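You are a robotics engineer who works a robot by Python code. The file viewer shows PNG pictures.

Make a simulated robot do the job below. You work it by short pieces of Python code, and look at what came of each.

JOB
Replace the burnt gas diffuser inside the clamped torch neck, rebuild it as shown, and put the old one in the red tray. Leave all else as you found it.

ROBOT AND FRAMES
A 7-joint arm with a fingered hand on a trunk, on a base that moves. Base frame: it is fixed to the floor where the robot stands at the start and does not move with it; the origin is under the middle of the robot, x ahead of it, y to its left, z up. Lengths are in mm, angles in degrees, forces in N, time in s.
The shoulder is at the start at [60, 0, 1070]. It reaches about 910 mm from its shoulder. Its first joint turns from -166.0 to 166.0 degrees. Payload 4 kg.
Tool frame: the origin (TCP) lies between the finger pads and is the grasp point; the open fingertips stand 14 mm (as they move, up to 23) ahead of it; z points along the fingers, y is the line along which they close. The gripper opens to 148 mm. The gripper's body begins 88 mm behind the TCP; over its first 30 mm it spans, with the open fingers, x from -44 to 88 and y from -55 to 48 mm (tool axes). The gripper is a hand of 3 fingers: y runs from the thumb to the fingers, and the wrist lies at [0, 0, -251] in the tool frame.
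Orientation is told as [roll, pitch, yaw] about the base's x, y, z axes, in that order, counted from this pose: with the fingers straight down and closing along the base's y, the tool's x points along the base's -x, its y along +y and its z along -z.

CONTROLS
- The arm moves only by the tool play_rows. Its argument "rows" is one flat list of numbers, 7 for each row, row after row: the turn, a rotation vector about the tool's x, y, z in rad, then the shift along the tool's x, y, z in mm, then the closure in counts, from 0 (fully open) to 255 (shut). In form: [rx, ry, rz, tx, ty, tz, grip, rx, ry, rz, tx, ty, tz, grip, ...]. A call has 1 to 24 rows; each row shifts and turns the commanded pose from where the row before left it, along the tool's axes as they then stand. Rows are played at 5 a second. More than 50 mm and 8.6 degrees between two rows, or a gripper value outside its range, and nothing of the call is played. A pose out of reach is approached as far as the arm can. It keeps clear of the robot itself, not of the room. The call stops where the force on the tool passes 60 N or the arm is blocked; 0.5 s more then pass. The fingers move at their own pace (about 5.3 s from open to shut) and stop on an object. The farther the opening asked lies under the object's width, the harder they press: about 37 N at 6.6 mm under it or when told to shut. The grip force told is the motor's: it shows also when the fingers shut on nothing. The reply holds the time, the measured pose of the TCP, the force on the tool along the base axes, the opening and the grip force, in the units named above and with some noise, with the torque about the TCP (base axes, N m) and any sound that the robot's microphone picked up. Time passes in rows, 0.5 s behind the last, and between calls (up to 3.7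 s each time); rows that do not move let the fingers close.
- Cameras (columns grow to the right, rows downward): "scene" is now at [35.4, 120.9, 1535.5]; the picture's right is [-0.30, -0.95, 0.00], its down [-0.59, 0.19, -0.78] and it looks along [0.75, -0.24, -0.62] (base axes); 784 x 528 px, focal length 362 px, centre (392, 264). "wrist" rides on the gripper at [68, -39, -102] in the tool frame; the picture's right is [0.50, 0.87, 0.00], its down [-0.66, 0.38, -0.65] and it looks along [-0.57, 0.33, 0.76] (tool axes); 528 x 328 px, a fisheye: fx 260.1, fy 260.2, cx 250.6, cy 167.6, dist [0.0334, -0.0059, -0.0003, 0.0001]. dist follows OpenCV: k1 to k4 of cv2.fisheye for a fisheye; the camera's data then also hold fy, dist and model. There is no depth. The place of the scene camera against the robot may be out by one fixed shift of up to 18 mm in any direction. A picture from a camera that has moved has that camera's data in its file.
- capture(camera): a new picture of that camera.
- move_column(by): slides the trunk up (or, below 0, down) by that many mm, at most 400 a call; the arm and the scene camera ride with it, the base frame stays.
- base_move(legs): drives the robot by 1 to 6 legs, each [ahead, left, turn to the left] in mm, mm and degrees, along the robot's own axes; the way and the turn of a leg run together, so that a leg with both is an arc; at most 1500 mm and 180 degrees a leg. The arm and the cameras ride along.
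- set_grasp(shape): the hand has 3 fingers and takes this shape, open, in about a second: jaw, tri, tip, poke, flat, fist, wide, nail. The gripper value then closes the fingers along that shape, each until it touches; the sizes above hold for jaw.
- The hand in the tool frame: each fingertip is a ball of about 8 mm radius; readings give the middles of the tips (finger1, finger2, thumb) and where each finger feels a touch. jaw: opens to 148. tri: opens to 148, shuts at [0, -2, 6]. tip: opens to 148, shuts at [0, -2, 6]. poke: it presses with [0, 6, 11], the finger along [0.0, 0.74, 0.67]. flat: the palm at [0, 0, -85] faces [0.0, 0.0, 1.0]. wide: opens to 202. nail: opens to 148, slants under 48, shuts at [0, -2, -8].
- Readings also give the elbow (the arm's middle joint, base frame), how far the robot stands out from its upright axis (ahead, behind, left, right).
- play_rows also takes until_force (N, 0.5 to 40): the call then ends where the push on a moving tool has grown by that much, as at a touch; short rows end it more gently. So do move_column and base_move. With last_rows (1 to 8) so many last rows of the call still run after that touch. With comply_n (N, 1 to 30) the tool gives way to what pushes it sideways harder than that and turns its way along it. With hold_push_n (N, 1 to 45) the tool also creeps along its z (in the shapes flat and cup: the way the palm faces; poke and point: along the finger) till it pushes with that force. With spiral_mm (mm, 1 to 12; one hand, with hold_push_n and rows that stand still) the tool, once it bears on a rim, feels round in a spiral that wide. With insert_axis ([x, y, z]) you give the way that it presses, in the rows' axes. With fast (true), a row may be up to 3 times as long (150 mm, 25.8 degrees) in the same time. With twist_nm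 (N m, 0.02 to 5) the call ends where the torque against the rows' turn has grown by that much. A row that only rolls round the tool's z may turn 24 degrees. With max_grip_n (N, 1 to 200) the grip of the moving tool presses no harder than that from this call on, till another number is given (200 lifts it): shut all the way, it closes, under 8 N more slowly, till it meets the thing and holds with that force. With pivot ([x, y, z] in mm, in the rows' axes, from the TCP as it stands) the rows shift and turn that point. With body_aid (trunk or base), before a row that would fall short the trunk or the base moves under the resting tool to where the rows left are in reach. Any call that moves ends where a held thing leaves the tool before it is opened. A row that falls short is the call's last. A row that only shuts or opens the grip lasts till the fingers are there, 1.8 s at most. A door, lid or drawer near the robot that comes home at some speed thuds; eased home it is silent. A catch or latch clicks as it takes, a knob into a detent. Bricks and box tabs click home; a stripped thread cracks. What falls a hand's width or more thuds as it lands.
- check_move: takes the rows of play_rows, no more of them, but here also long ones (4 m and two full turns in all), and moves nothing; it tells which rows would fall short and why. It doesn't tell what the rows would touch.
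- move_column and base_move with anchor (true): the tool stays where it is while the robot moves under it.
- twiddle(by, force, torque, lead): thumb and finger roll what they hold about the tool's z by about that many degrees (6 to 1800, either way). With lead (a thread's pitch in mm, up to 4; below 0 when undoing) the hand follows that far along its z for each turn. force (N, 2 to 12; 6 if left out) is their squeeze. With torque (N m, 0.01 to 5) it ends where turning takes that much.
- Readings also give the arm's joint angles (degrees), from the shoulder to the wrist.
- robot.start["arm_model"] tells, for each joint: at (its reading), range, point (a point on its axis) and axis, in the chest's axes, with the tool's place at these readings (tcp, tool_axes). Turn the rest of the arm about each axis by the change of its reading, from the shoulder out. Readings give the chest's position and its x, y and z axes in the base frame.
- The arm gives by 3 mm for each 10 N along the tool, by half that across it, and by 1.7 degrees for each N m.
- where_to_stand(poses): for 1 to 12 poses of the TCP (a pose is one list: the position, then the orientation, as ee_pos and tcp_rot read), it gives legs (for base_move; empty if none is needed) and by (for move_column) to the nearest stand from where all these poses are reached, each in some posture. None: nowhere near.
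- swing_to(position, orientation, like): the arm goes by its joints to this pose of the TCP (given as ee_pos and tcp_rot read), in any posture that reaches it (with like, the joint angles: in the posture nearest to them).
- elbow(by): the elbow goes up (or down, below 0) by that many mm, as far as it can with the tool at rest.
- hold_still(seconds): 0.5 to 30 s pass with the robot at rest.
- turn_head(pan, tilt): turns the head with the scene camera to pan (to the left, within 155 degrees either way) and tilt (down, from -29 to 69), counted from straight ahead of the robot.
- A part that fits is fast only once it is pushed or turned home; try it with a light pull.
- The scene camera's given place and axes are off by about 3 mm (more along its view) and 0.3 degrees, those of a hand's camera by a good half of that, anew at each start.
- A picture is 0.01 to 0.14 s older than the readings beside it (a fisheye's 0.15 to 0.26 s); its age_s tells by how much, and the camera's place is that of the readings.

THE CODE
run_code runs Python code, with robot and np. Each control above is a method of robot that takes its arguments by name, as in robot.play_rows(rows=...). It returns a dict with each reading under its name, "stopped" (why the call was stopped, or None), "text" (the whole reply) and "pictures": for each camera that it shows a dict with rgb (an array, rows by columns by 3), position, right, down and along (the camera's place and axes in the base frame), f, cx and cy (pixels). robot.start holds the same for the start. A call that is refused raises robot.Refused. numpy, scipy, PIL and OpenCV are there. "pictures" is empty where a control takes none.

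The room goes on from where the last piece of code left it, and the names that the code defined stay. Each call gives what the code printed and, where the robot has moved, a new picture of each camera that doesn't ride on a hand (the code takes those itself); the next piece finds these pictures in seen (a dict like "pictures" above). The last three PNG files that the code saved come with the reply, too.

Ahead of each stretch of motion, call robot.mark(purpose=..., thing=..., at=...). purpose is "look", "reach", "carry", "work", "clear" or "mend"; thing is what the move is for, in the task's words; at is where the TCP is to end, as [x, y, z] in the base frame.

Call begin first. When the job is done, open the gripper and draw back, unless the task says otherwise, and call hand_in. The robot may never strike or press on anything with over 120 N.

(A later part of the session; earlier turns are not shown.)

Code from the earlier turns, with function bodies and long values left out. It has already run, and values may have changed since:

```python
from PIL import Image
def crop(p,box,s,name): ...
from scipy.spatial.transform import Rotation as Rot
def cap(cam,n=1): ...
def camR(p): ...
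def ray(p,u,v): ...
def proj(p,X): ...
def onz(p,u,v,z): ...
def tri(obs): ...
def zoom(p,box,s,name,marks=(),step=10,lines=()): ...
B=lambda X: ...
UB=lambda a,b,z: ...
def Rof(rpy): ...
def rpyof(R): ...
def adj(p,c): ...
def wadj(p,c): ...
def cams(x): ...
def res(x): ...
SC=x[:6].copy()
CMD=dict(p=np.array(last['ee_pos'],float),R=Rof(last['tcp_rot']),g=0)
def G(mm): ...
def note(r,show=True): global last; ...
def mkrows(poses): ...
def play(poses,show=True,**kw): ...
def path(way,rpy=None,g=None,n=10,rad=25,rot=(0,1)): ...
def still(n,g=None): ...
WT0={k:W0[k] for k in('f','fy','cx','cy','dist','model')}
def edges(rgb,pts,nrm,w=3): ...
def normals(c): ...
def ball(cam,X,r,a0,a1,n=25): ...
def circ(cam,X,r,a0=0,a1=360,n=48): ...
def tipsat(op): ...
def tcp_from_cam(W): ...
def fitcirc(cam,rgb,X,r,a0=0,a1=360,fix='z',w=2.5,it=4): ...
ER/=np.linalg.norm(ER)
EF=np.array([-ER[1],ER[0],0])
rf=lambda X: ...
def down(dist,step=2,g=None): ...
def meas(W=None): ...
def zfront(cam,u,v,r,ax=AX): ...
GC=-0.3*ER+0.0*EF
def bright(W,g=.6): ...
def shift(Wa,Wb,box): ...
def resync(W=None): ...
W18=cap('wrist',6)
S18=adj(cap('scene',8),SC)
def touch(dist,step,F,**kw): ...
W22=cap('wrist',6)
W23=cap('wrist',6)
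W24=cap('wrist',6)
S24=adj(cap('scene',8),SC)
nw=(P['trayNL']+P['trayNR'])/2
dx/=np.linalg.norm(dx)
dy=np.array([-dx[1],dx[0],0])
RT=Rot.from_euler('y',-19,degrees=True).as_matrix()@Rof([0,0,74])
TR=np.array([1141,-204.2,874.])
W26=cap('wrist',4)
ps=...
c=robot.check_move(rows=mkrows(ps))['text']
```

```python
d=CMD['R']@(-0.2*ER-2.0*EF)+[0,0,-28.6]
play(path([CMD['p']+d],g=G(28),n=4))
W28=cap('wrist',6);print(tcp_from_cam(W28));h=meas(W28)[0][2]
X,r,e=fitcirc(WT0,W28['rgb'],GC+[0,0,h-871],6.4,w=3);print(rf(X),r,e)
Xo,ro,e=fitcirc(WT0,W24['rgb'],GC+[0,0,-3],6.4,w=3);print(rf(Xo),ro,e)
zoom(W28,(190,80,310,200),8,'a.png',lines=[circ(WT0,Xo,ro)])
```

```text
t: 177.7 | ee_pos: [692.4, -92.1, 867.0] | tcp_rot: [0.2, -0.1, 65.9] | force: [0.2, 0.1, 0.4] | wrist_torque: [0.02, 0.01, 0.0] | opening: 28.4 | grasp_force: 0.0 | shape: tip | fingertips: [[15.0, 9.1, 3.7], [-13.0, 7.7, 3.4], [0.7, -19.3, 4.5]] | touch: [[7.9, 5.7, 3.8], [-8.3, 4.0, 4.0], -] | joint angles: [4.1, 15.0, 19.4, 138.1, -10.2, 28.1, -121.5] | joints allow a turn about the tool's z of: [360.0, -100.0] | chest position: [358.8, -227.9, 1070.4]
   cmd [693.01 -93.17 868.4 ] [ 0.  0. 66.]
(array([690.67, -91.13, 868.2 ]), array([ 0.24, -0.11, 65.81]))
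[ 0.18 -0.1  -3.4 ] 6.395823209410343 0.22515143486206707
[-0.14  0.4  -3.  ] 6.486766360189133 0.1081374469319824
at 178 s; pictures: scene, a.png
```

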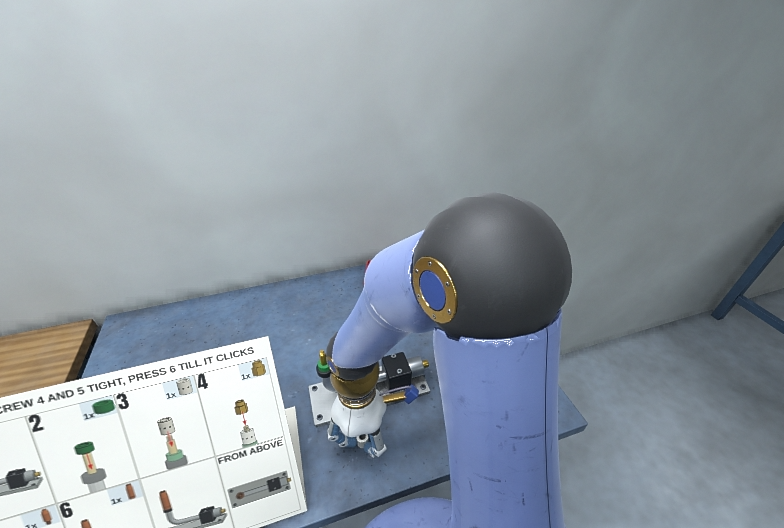

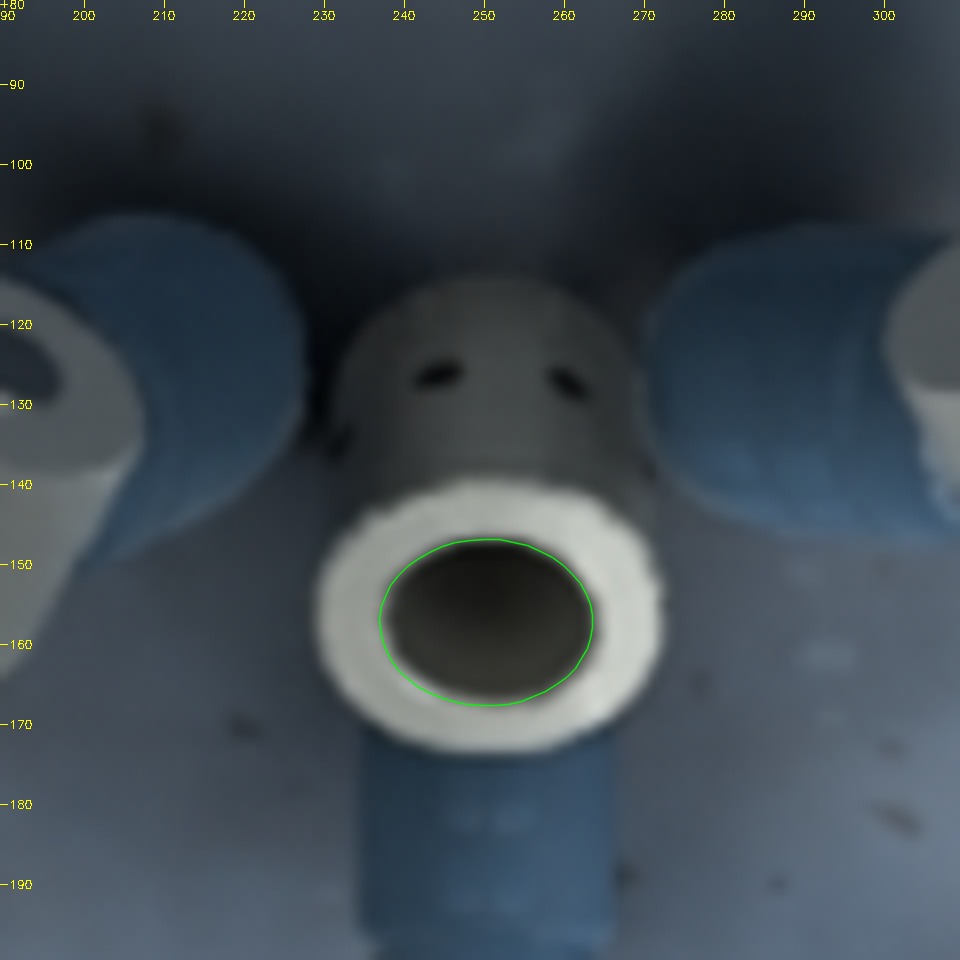

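```python
play(still(3,255.),max_grip_n=7)
W29=cap('wrist',6);print(tcp_from_cam(W29))
X,r,e=fitcirc(WT0,W29['rgb'],GC+[0,0,-3.4],6.4,w=3);print(rf(X),r,e)
zoom(W29,(190,80,310,200),8,'a.png',lines=[circ(WT0,Xo,ro)])
```

```text
t: 179.0 | ee_pos: [692.5, -92.1, 867.1] | tcp_rot: [0.2, -0.1, 65.9] | force: [0.2, -0.7, -0.6] | mean force: [-0.02, 0.14, 0.18] | wrist_torque: [-0.01, 0.02, -0.03] | opening: 17.0 | grasp_force: 7.1 | shape: tip | fingertips: [[14.6, 7.7, 6.5], [-14.3, 8.1, 5.4], [-0.1, -15.7, 6.2]] | touch: [[8.7, 5.2, 6.5], [-9.2, 5.3, 5.6], [-0.1, -9.1, 5.9]] | joint angles: [4.1, 15.0, 19.4, 138.1, -10.2, 28.1, -121.5] | joints allow a turn about the tool's z of: [360.0, -100.0] | chest position: [358.8, -227.9, 1070.4]
   cmd [693.01 -93.17 868.4 ] [ 0.  0. 66.]
(array([690.64, -91.04, 868.29]), array([ 0.21, -0.12, 65.81]))
[ 0.03  0.93 -3.4 ] 6.590886098614388 0.10085496201948826
at 179 s; pictures: scene, a.png
```

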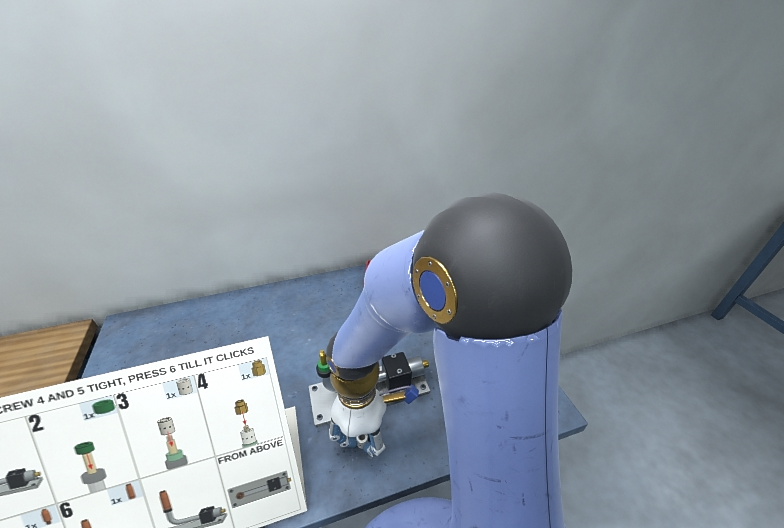

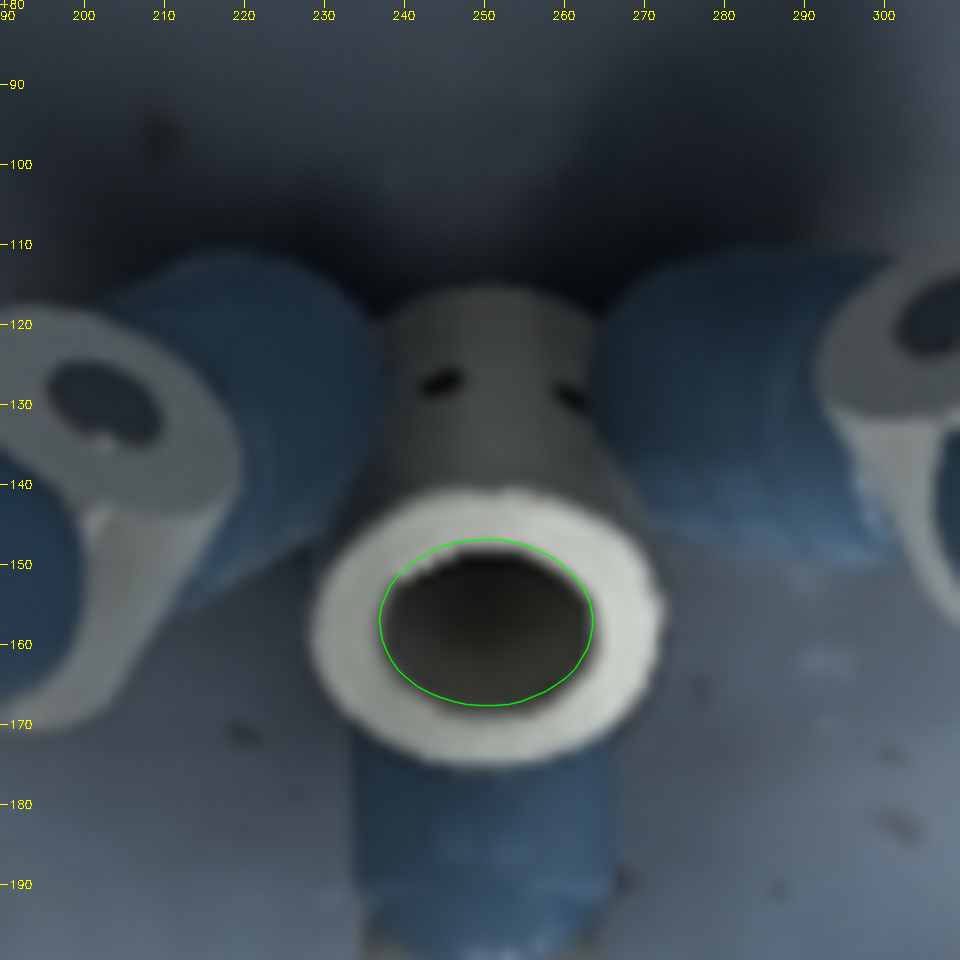

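```python
robot.mark(purpose='carry',thing='new gas diffuser',at=[784,-34,1000])
ps=path([CMD['p']+[0,0,100],[745,-62,1062],[784.8,-35.1,1062],[784.8,-35.1,1041]],n=13,rad=40)
play(ps)
W30=cap('wrist',8);print(tcp_from_cam(W30))
for k,b in {'holeR':(274,67,290,83),'holeL':(215,71,228,87),'collar':(230,64,271,76),'stem':(240,106,261,113)}.items(): print(k,shift(W24,W30,b))
Image.fromarray(np.hstack([zoom(bright(W),(210,60,290,185),9,None) for W in(W24,W30)])).save('a.png')
S30=adj(cap('scene',8),SC);Image.fromarray(np.hstack([zoom(S,(300,325,345,385),14,None,step=5) for S in(S24,S30)])).save('b.png')
```

```text
t: 182.0 | ee_pos: [784.0, -33.8, 1038.9] | tcp_rot: [0.3, 0.0, 65.9] | force: [-0.2, -0.5, -0.2] | wrist_torque: [-0.02, -0.02, 0.03] | opening: 17.0 | grasp_force: 7.2 | shape: tip | fingertips: [[14.6, 7.7, 6.5], [-14.3, 8.1, 5.4], [-0.1, -15.7, 6.2]] | touch: [[8.7, 4.9, 5.7], [-8.4, 4.6, 5.5], [0.3, -9.9, 5.5]] | joint angles: [4.4, 11.9, 23.3, 103.8, -5.0, 65.4, -124.7] | joints allow a turn about the tool's z of: [300.0, -50.0] | chest position: [359.0, -227.8, 1070.4]
   cmd [ 784.8  -35.1 1041. ] [ 0.  0. 66.]
(array([ 784.28,  -33.26, 1040.46]), array([ 0.15, -0.14, 65.86]))
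holeR (array([-0.22, -1.45]), 0.9922181890348197)
holeL (array([-0.09, -1.37]), 0.9956807968984545)
collar (array([-0.19, -1.51]), 0.9982266890347259)
stem (array([ 0.36, -2.05]), 0.6902401396928364)
at 182 s; pictures: scene, a.png, b.png
```

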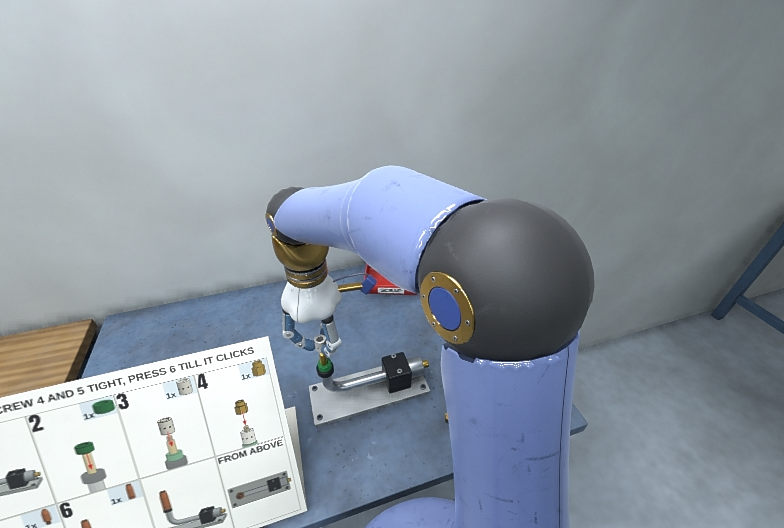

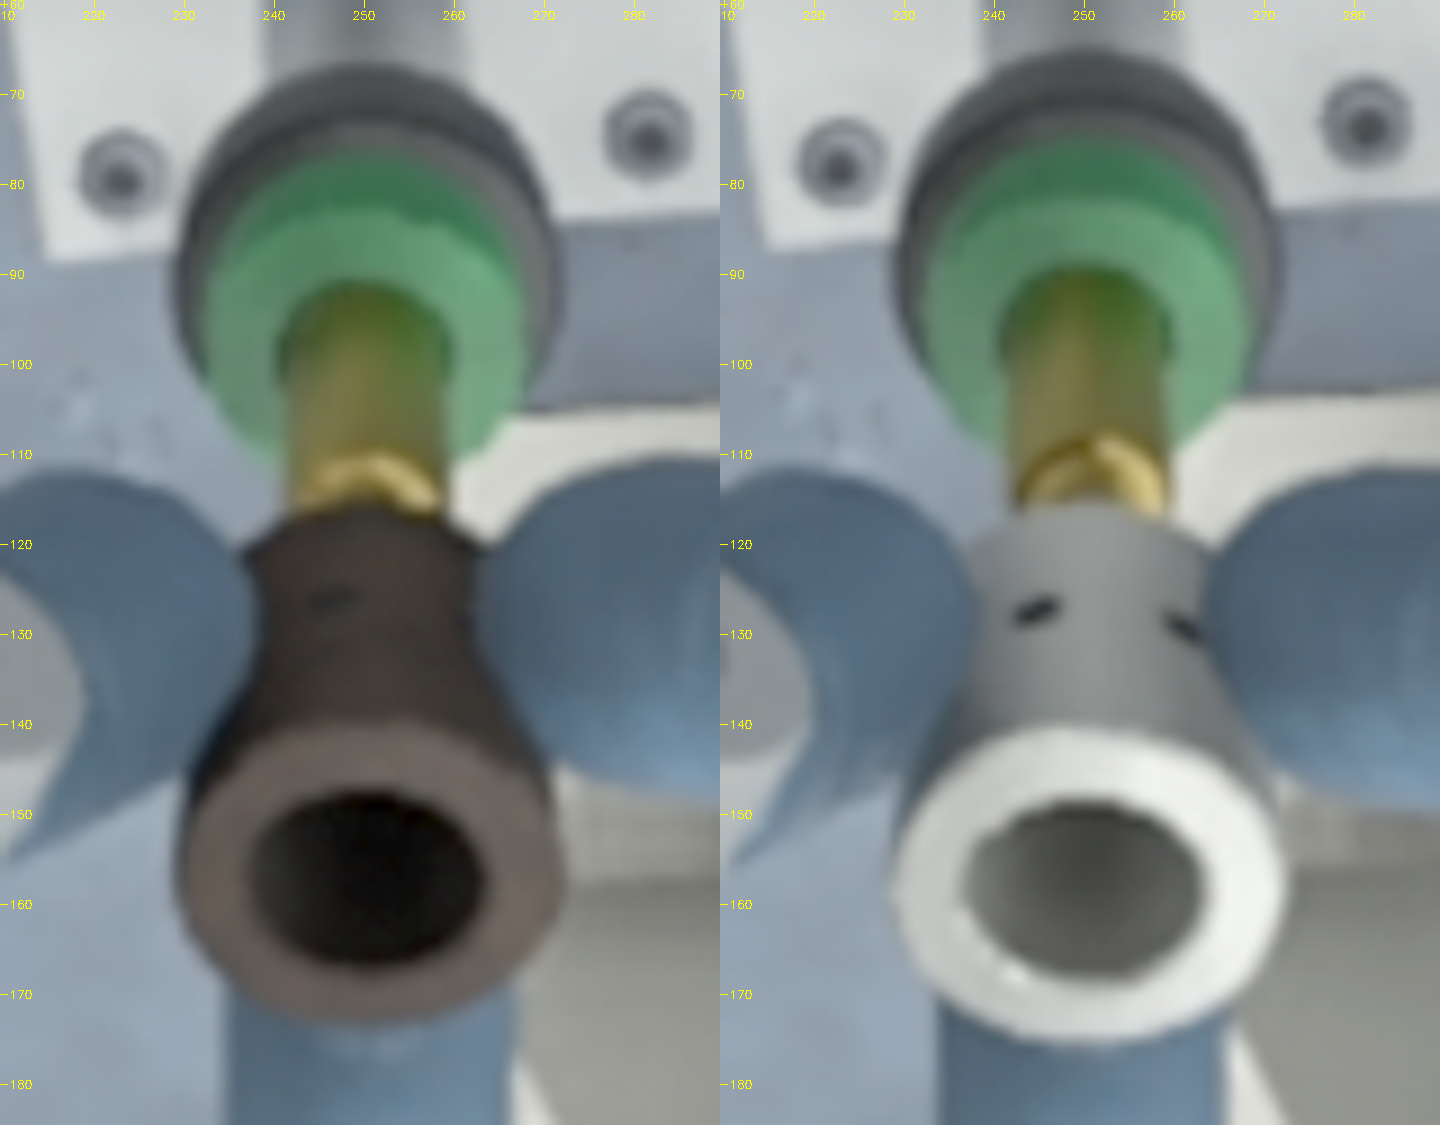

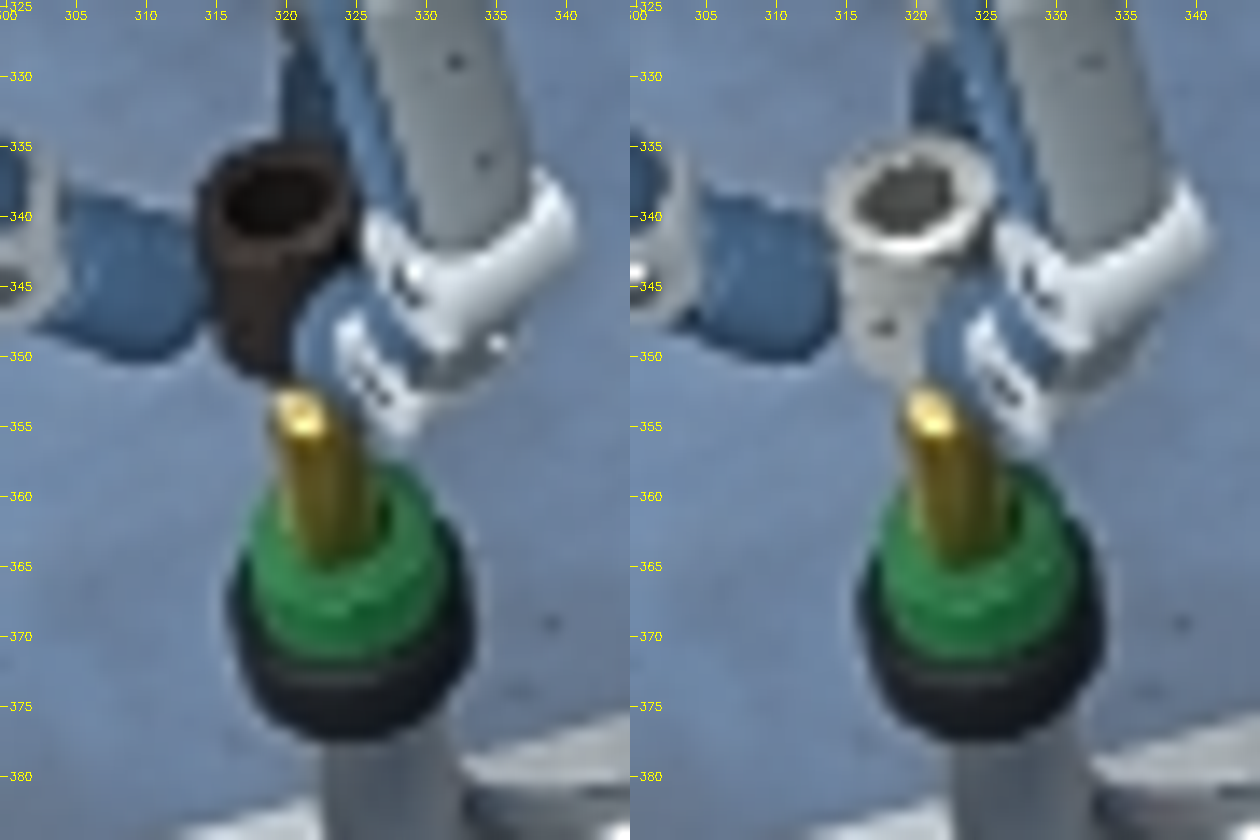

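```python
p0=CMD['p']+CMD['R']@(-1.0*EF)
ps=[(p0-[0,0,z],CMD['R'],255.) for z in(3,6.5,10,13,16,19,23,27,31,34.5,37.5,39.5,41.5,43.5)]
r=play(ps,until_force=2.5)
W31=cap('wrist',6);print(tcp_from_cam(W31))
if r['stopped']: CMD['p'][2]=meas(W31)[0][2]
Image.fromarray(np.hstack([zoom(bright(W),(210,60,290,185),9,None) for W in(W23,W31)])).save('a.png')
```

```text
STOPPED stopped in row 13: the force on the tool changed by as much as was asked; the commanded pose now lies on the row's line, as far along as the tool got
t: 185.2 | ee_pos: [783.8, -35.2, 1001.1] | tcp_rot: [0.2, -0.1, 65.9] | force: [-0.2, 1.4, -0.9] | wrist_torque: [0.02, 0.01, 0.0] | opening: 16.7 | grasp_force: 7.4 | shape: tip | fingertips: [[14.6, 7.7, 6.5], [-14.3, 8.1, 5.4], [0.3, -15.5, 6.3]] | touch: [[9.2, 4.4, 6.3], [-8.7, 4.8, 5.9], [0.0, -9.0, 6.3]] | joint angles: [4.0, 14.4, 22.9, 108.0, -6.3, 58.9, -123.6] | joints allow a turn about the tool's z of: [310.0, -50.0] | chest position: [358.8, -227.8, 1070.3] | stopped in row 13: the force on the tool changed by as much as was asked; the commanded pose now lies on the row's line, as far along as the tool got
   cmd [784.9  -36.09 997.5 ] [ 0.  0. 66.]
(array([ 783.37,  -34.1 , 1001.93]), array([ 0.08, -0.15, 65.88]))
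at 185 s; pictures: scene, a.png
```

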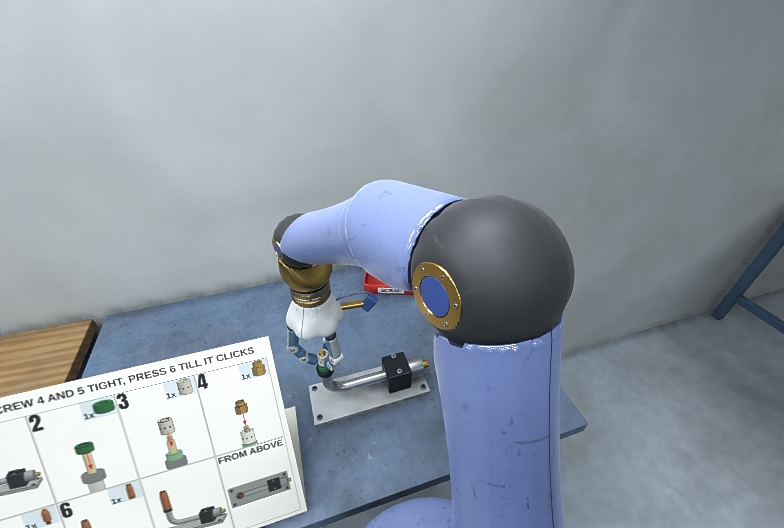

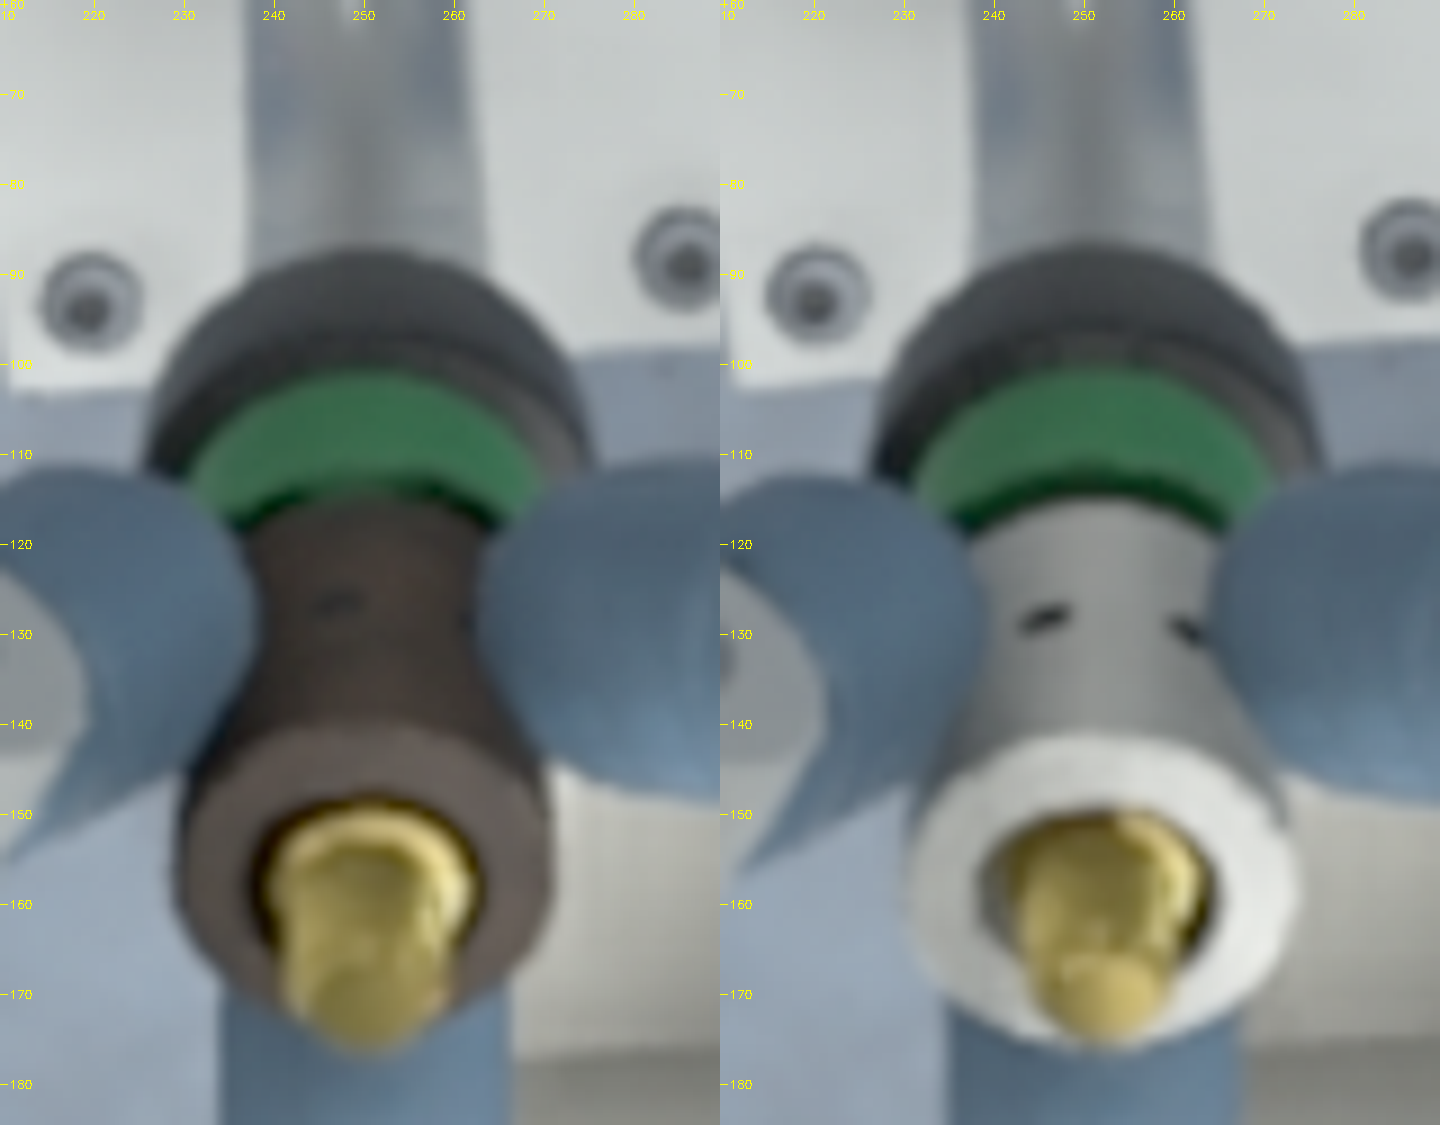

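```python
p1=CMD['p']-[0,0,1.8]
play([(p1,CMD['R'],255.)]*2)
robot.mark(purpose='clear',thing='new gas diffuser',at=[784,-34,1045])
play(still(2,G(32)))
W32=cap('wrist',6);print(tcp_from_cam(W32))
Image.fromarray(np.hstack([zoom(bright(W),(210,60,290,185),9,None) for W in(W22,W32)])).save('a.png')
```

```text
t: 185.7 | ee_pos: [783.9, -34.8, 1000.9] | tcp_rot: [0.2, -0.1, 65.9] | force: [-0.7, 2.9, 0.3] | wrist_torque: [-0.03, 0.0, 0.0] | opening: 16.7 | grasp_force: 7.1 | shape: tip | fingertips: [[14.6, 7.7, 6.5], [-14.3, 8.1, 5.4], [0.3, -15.5, 6.3]] | touch: [[8.6, 4.9, 6.0], [-9.0, 5.8, 6.2], [0.2, -8.6, 5.9]] | joint angles: [4.0, 14.4, 22.9, 108.2, -6.3, 58.6, -123.6] | joints allow a turn about the tool's z of: [310.0, -50.0] | chest position: [358.8, -227.6, 1070.4]
   cmd [784.9  -36.09 999.72] [ 0.  0. 66.]
t: 187.0 | ee_pos: [783.4, -35.6, 1000.1] | tcp_rot: [0.2, -0.1, 65.9] | force: [-0.1, 0.1, -0.6] | mean force: [-0.17, 0.83, 0.23] | wrist_torque: [0.02, -0.02, 0.01] | opening: 31.5 | grasp_force: 0.1 | shape: tip | fingertips: [[21.5, 12.3, 6.2], [-21.0, 12.2, 6.3], [0.5, -24.0, 5.6]] | joint angles: [4.1, 14.4, 22.9, 108.2, -6.4, 58.6, -123.7] | joints allow a turn about the tool's z of: [310.0, -50.0] | chest position: [358.8, -227.9, 1070.4]
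   cmd [784.9  -36.09 999.72] [ 0.  0. 66.]
(array([ 783.06,  -34.23, 1000.92]), array([ 0.19, -0.07, 65.8 ]))
at 187 s; pictures: scene, a.png
```

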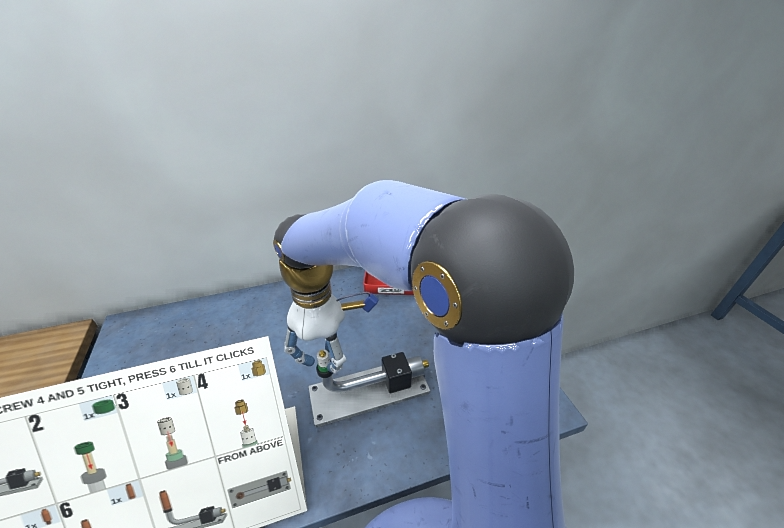

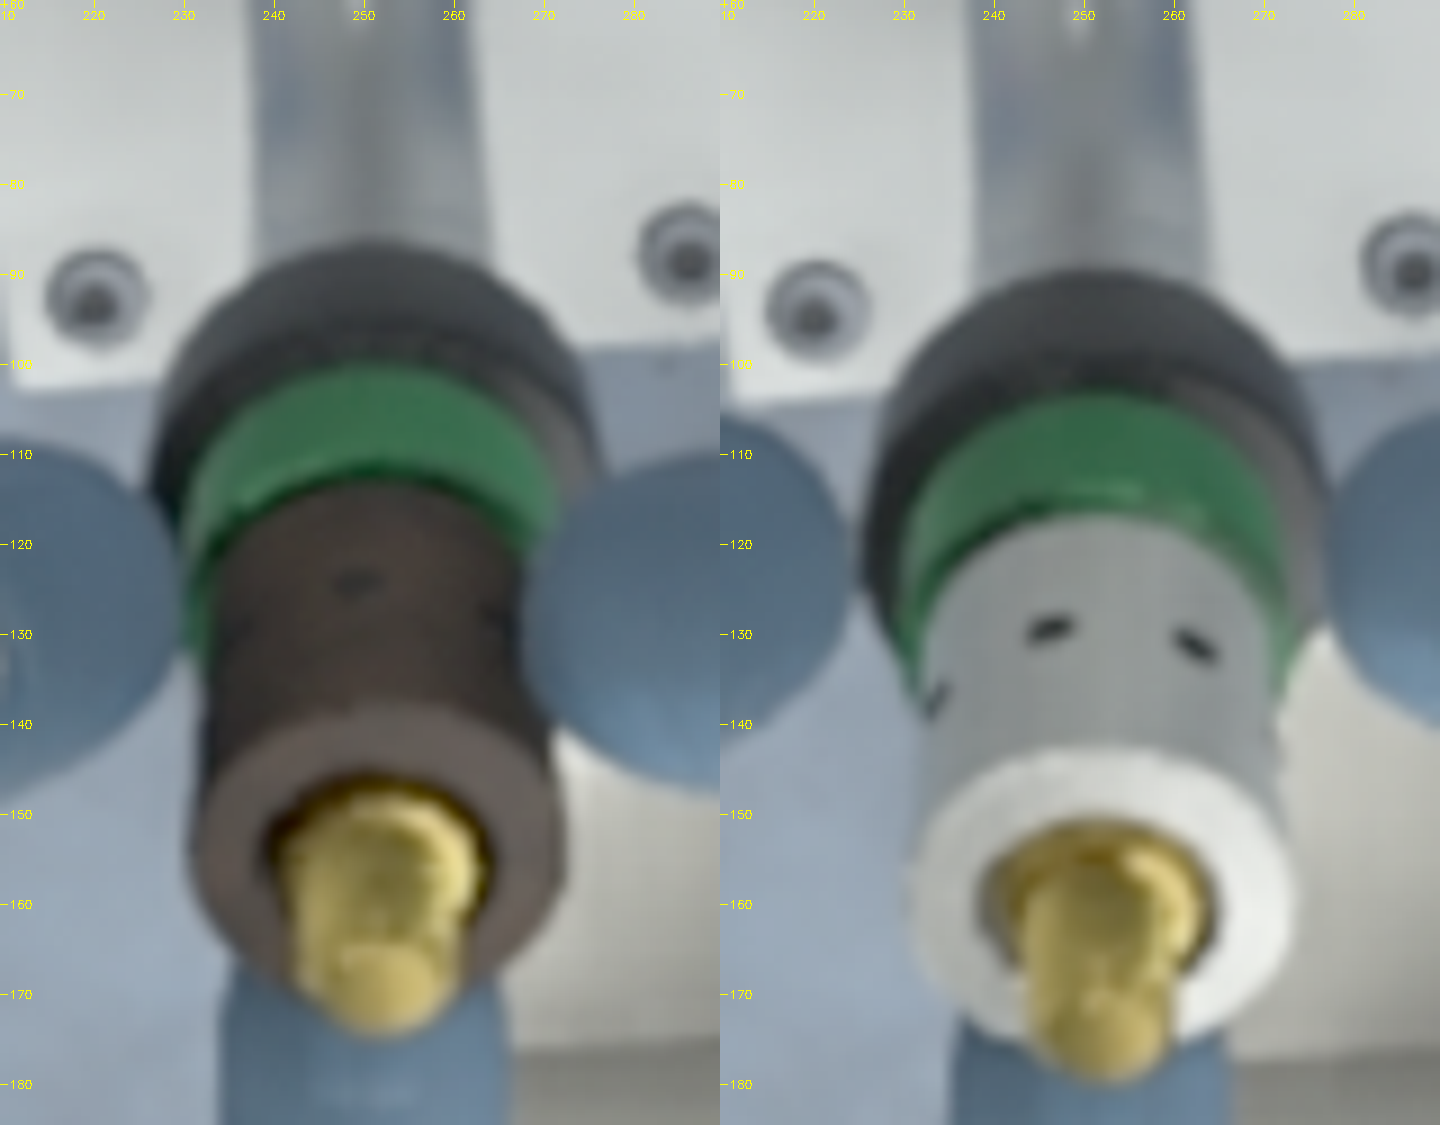

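```python
robot.mark(purpose='reach',thing='tip holder (part 4) with contact tip (part 5)',at=[716,-265,885])
T=np.array([716.8,-265.4,0])
ps=path([CMD['p']+[0,0,62],T+[0,0,1010],T+[0,0,915]],[0,0,25],n=15,rad=40,rot=(.1,.85))
ps=[(p,R,G(32) if i<3 else G(26)) for i,(p,R,g) in enumerate(ps)]
play(ps)
W33=cap('wrist',6);print(tcp_from_cam(W33));h=meas(W33)[0][2]
XT=onz(WT0,251.2,164,-8.0);print(rf(XT))
zoom(bright(W33),(190,60,310,200),8,'a.png',lines=[circ(WT0,XT+[0,0,h-885],3.3)])
S33=adj(cap('scene',8),SC);Image.fromarray(np.hstack([zoom(S,(300,335,345,385),14,None,step=5) for S in(S18,S33)])).save('b.png')
```

```text
t: 190.4 | ee_pos: [715.2, -265.3, 915.0] | tcp_rot: [0.2, 0.1, 24.9] | force: [-0.1, 1.0, 0.5] | wrist_torque: [-0.05, 0.0, -0.01] | opening: 25.9 | grasp_force: 0.0 | shape: tip | fingertips: [[17.4, 10.6, 6.3], [-17.7, 10.0, 6.6], [0.5, -20.8, 6.2]] | joint angles: [23.5, 6.8, 3.8, 135.6, -0.6, 37.8, -123.5] | joints allow a turn about the tool's z of: [300.0, -50.0] | chest position: [358.8, -227.9, 1070.4]
   cmd [ 716.8 -265.4  915. ] [ 0.  0. 25.]
(array([ 715.71, -264.9 ,  915.1 ]), array([ 0.17,  0.01, 24.87]))
[ 0.3   0.24 -8.  ]
at 190 s; pictures: scene, a.png, b.png
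```

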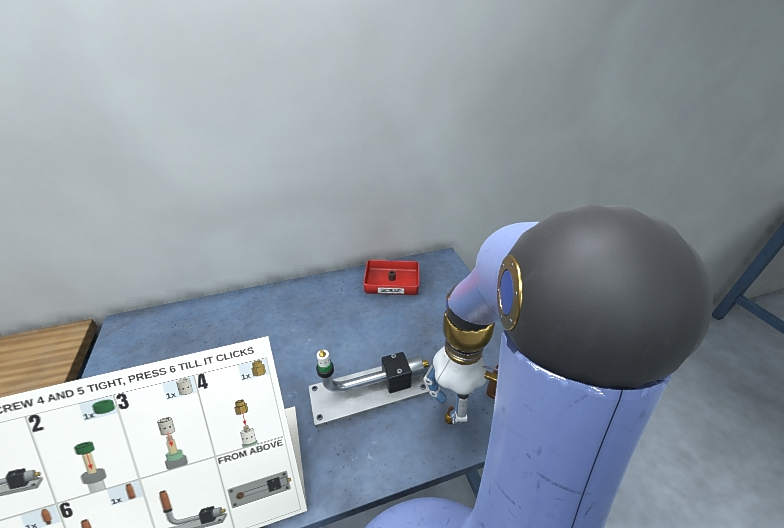

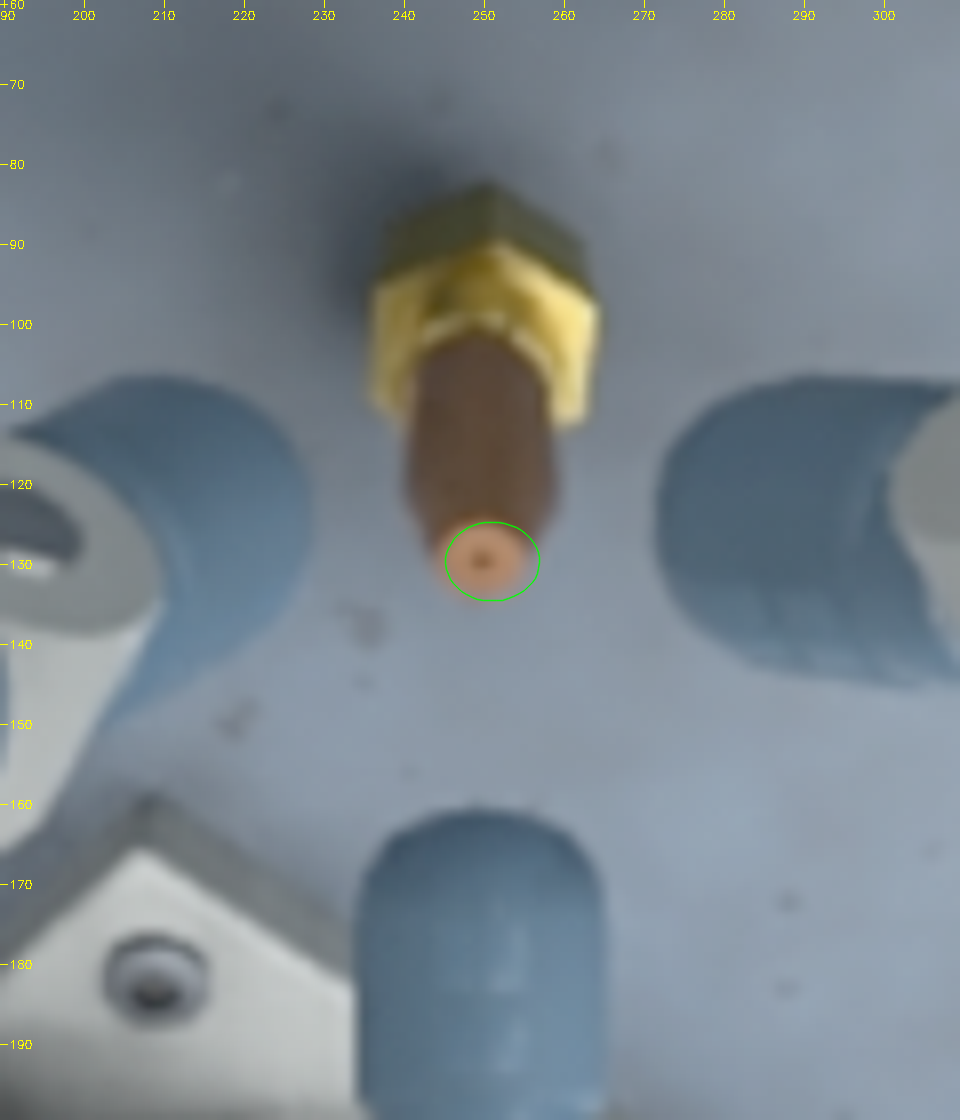

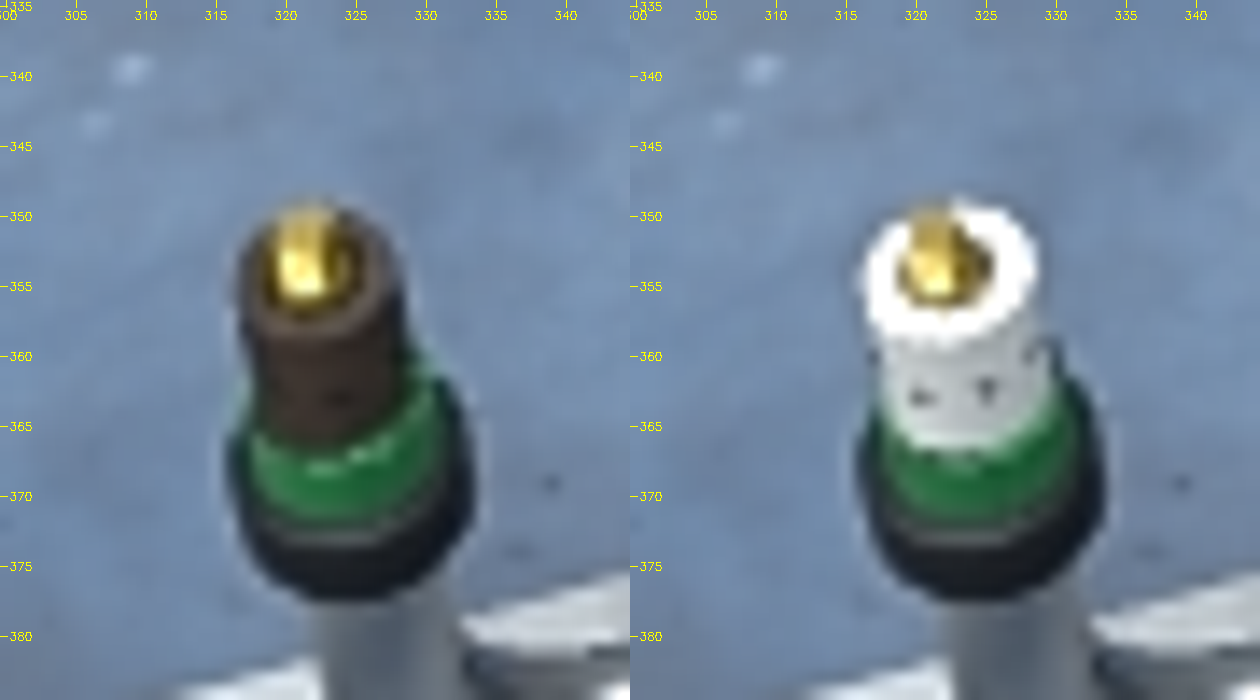

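```python
d=CMD['R']@(-0.5*ER-0.1*EF)+[0,0,-30.2]
ps=path([CMD['p']+d],n=4);ps+=[(ps[-1][0],ps[-1][1],255.)]*4
play(ps,max_grip_n=5)
W34=cap('wrist',6);print(tcp_from_cam(W34))
Image.fromarray(np.hstack([zoom(bright(W),(210,75,290,185),9,None) for W in(W18,W34)])).save('a.png')
```

```text
t: 193.1 | ee_pos: [716.0, -265.6, 885.8] | tcp_rot: [0.2, 0.1, 24.9] | force: [0.3, 0.0, 1.1] | mean force: [-0.27, 0.26, 0.26] | wrist_torque: [-0.03, 0.01, -0.03] | opening: 6.9 | grasp_force: 5.1 | shape: tip | fingertips: [[11.6, 6.1, 5.8], [-10.3, 6.4, 5.8], [-0.1, -10.1, 5.8]] | touch: [[4.7, 4.1, 5.9], [-5.3, 4.6, 7.1], [1.6, -4.1, 5.8]] | joint angles: [23.3, 11.5, 3.7, 137.2, -1.3, 31.5, -122.9] | joints allow a turn about the tool's z of: [360.0, -110.0] | chest position: [358.8, -227.9, 1070.4]
   cmd [ 717.15 -265.77  884.8 ] [ 0.  0. 25.]
(array([ 716.03, -264.25,  885.7 ]), array([ 0.17,  0.02, 24.92]))
at 193 s; pictures: scene, a.png
```

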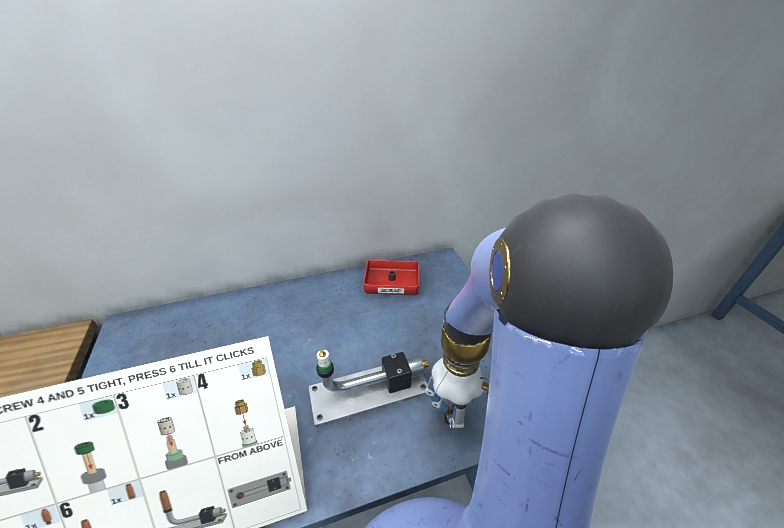

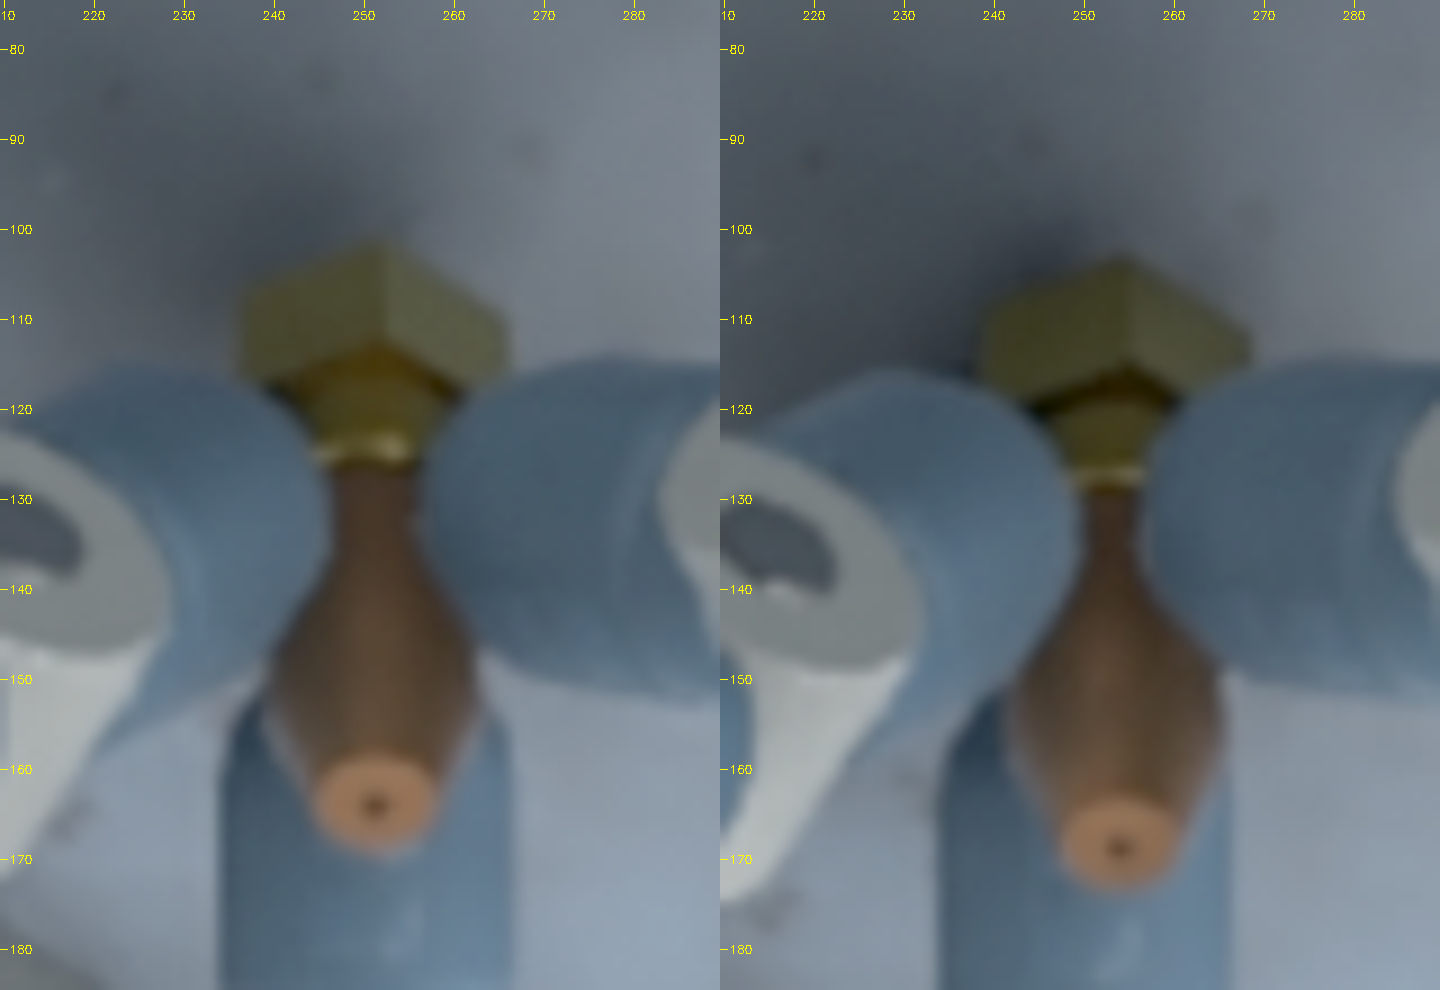

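```python
W35=cap('wrist',6)
print(shift(W34,W35,(246,161,263,176)),shift(W34,W35,(238,99,268,116)))
Image.fromarray(np.hstack([zoom(bright(W),(210,75,290,185),9,None) for W in(W34,W35)])).save('a.png')
```

```text
(array([-0.01, -0.01]), 0.998641516100605) (array([-0.,  0.]), 0.9980479991186735)
at 193 s; pictures: a.png
```

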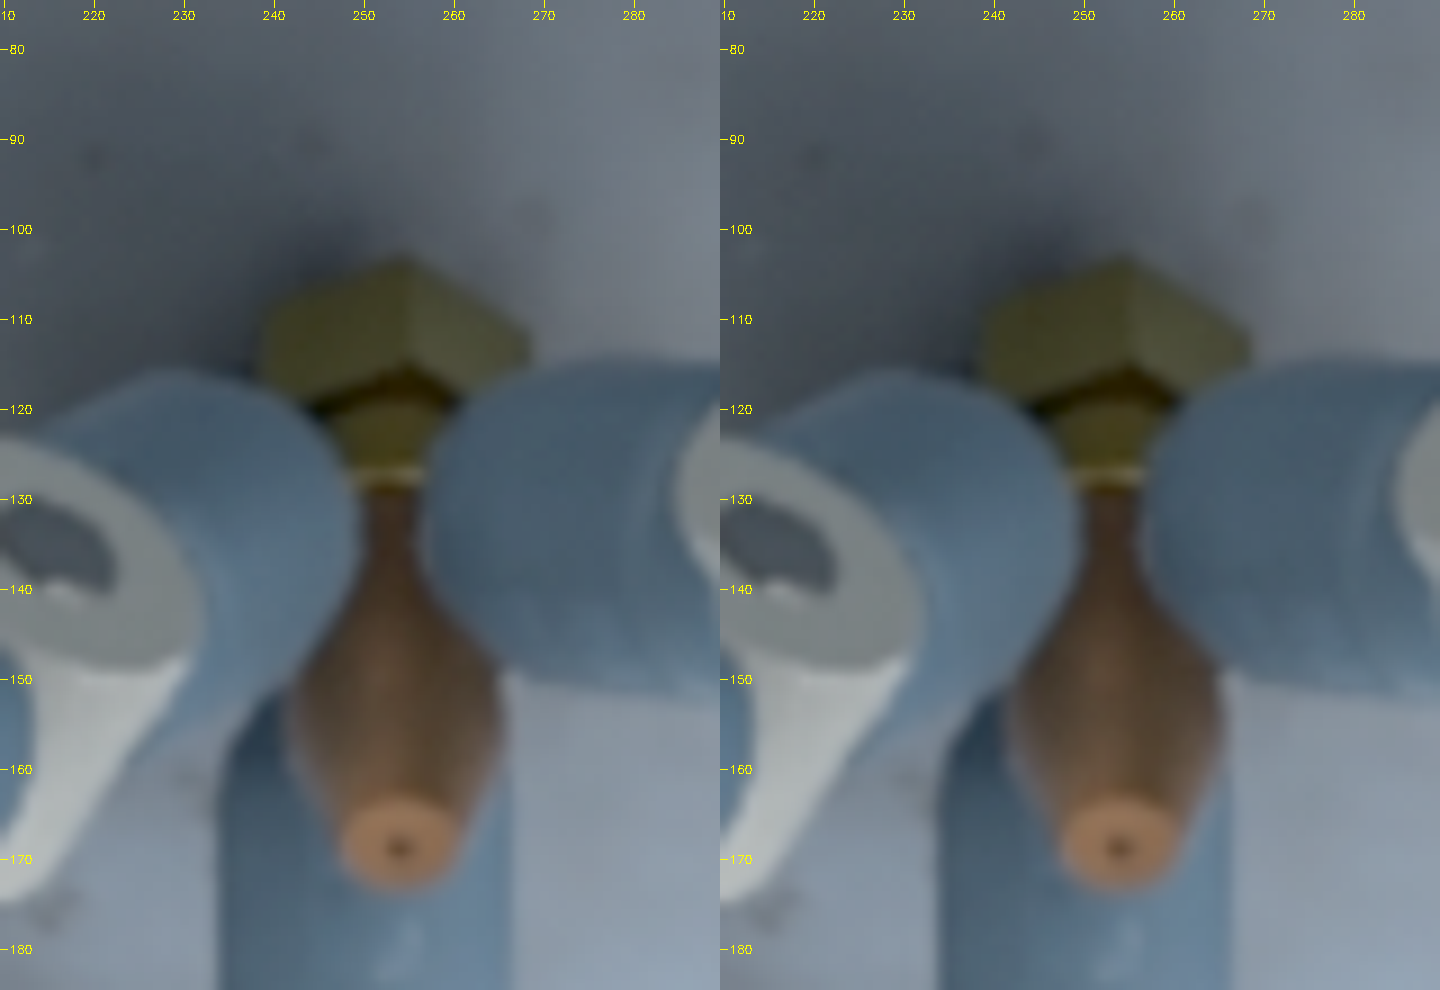

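```python
robot.mark(purpose='carry',thing='tip holder (part 4) with contact tip (part 5)',at=[784,-34,1046])
play([(CMD['p']+[0,0,z],CMD['R'],255.) for z in(1,2.5,4.5)],max_grip_n=4.5)
W35=cap('wrist',6)
print(shift(W34,W35,(246,161,263,176)),shift(W34,W35,(238,99,268,116)))
Image.fromarray(np.hstack([zoom(bright(W),(210,75,290,185),9,None) for W in(W34,W35)])).save('a.png')
```

```text
t: 194.1 | ee_pos: [717.8, -265.3, 889.7] | tcp_rot: [0.2, 0.1, 24.9] | force: [0.7, 0.3, -0.3] | wrist_torque: [0.01, -0.04, 0.02] | opening: 7.1 | grasp_force: 4.5 | shape: tip | fingertips: [[11.6, 6.1, 5.8], [-10.3, 6.4, 5.8], [-0.1, -10.1, 5.8]] | touch: [[5.0, 3.3, 6.0], [-4.5, 3.9, 5.9], [0.6, -3.9, 5.5]] | joint angles: [23.3, 10.8, 3.7, 137.0, -1.2, 32.4, -122.9] | joints allow a turn about the tool's z of: [360.0, -110.0] | chest position: [358.8, -227.9, 1070.4]
   cmd [ 717.15 -265.77  889.3 ] [ 0.  0. 25.]
(array([ 0.56, -0.33]), 0.9824405450717818) (array([-1.07, -1.77]), 0.9512492762013515)
at 194 s; pictures: scene, a.png
```

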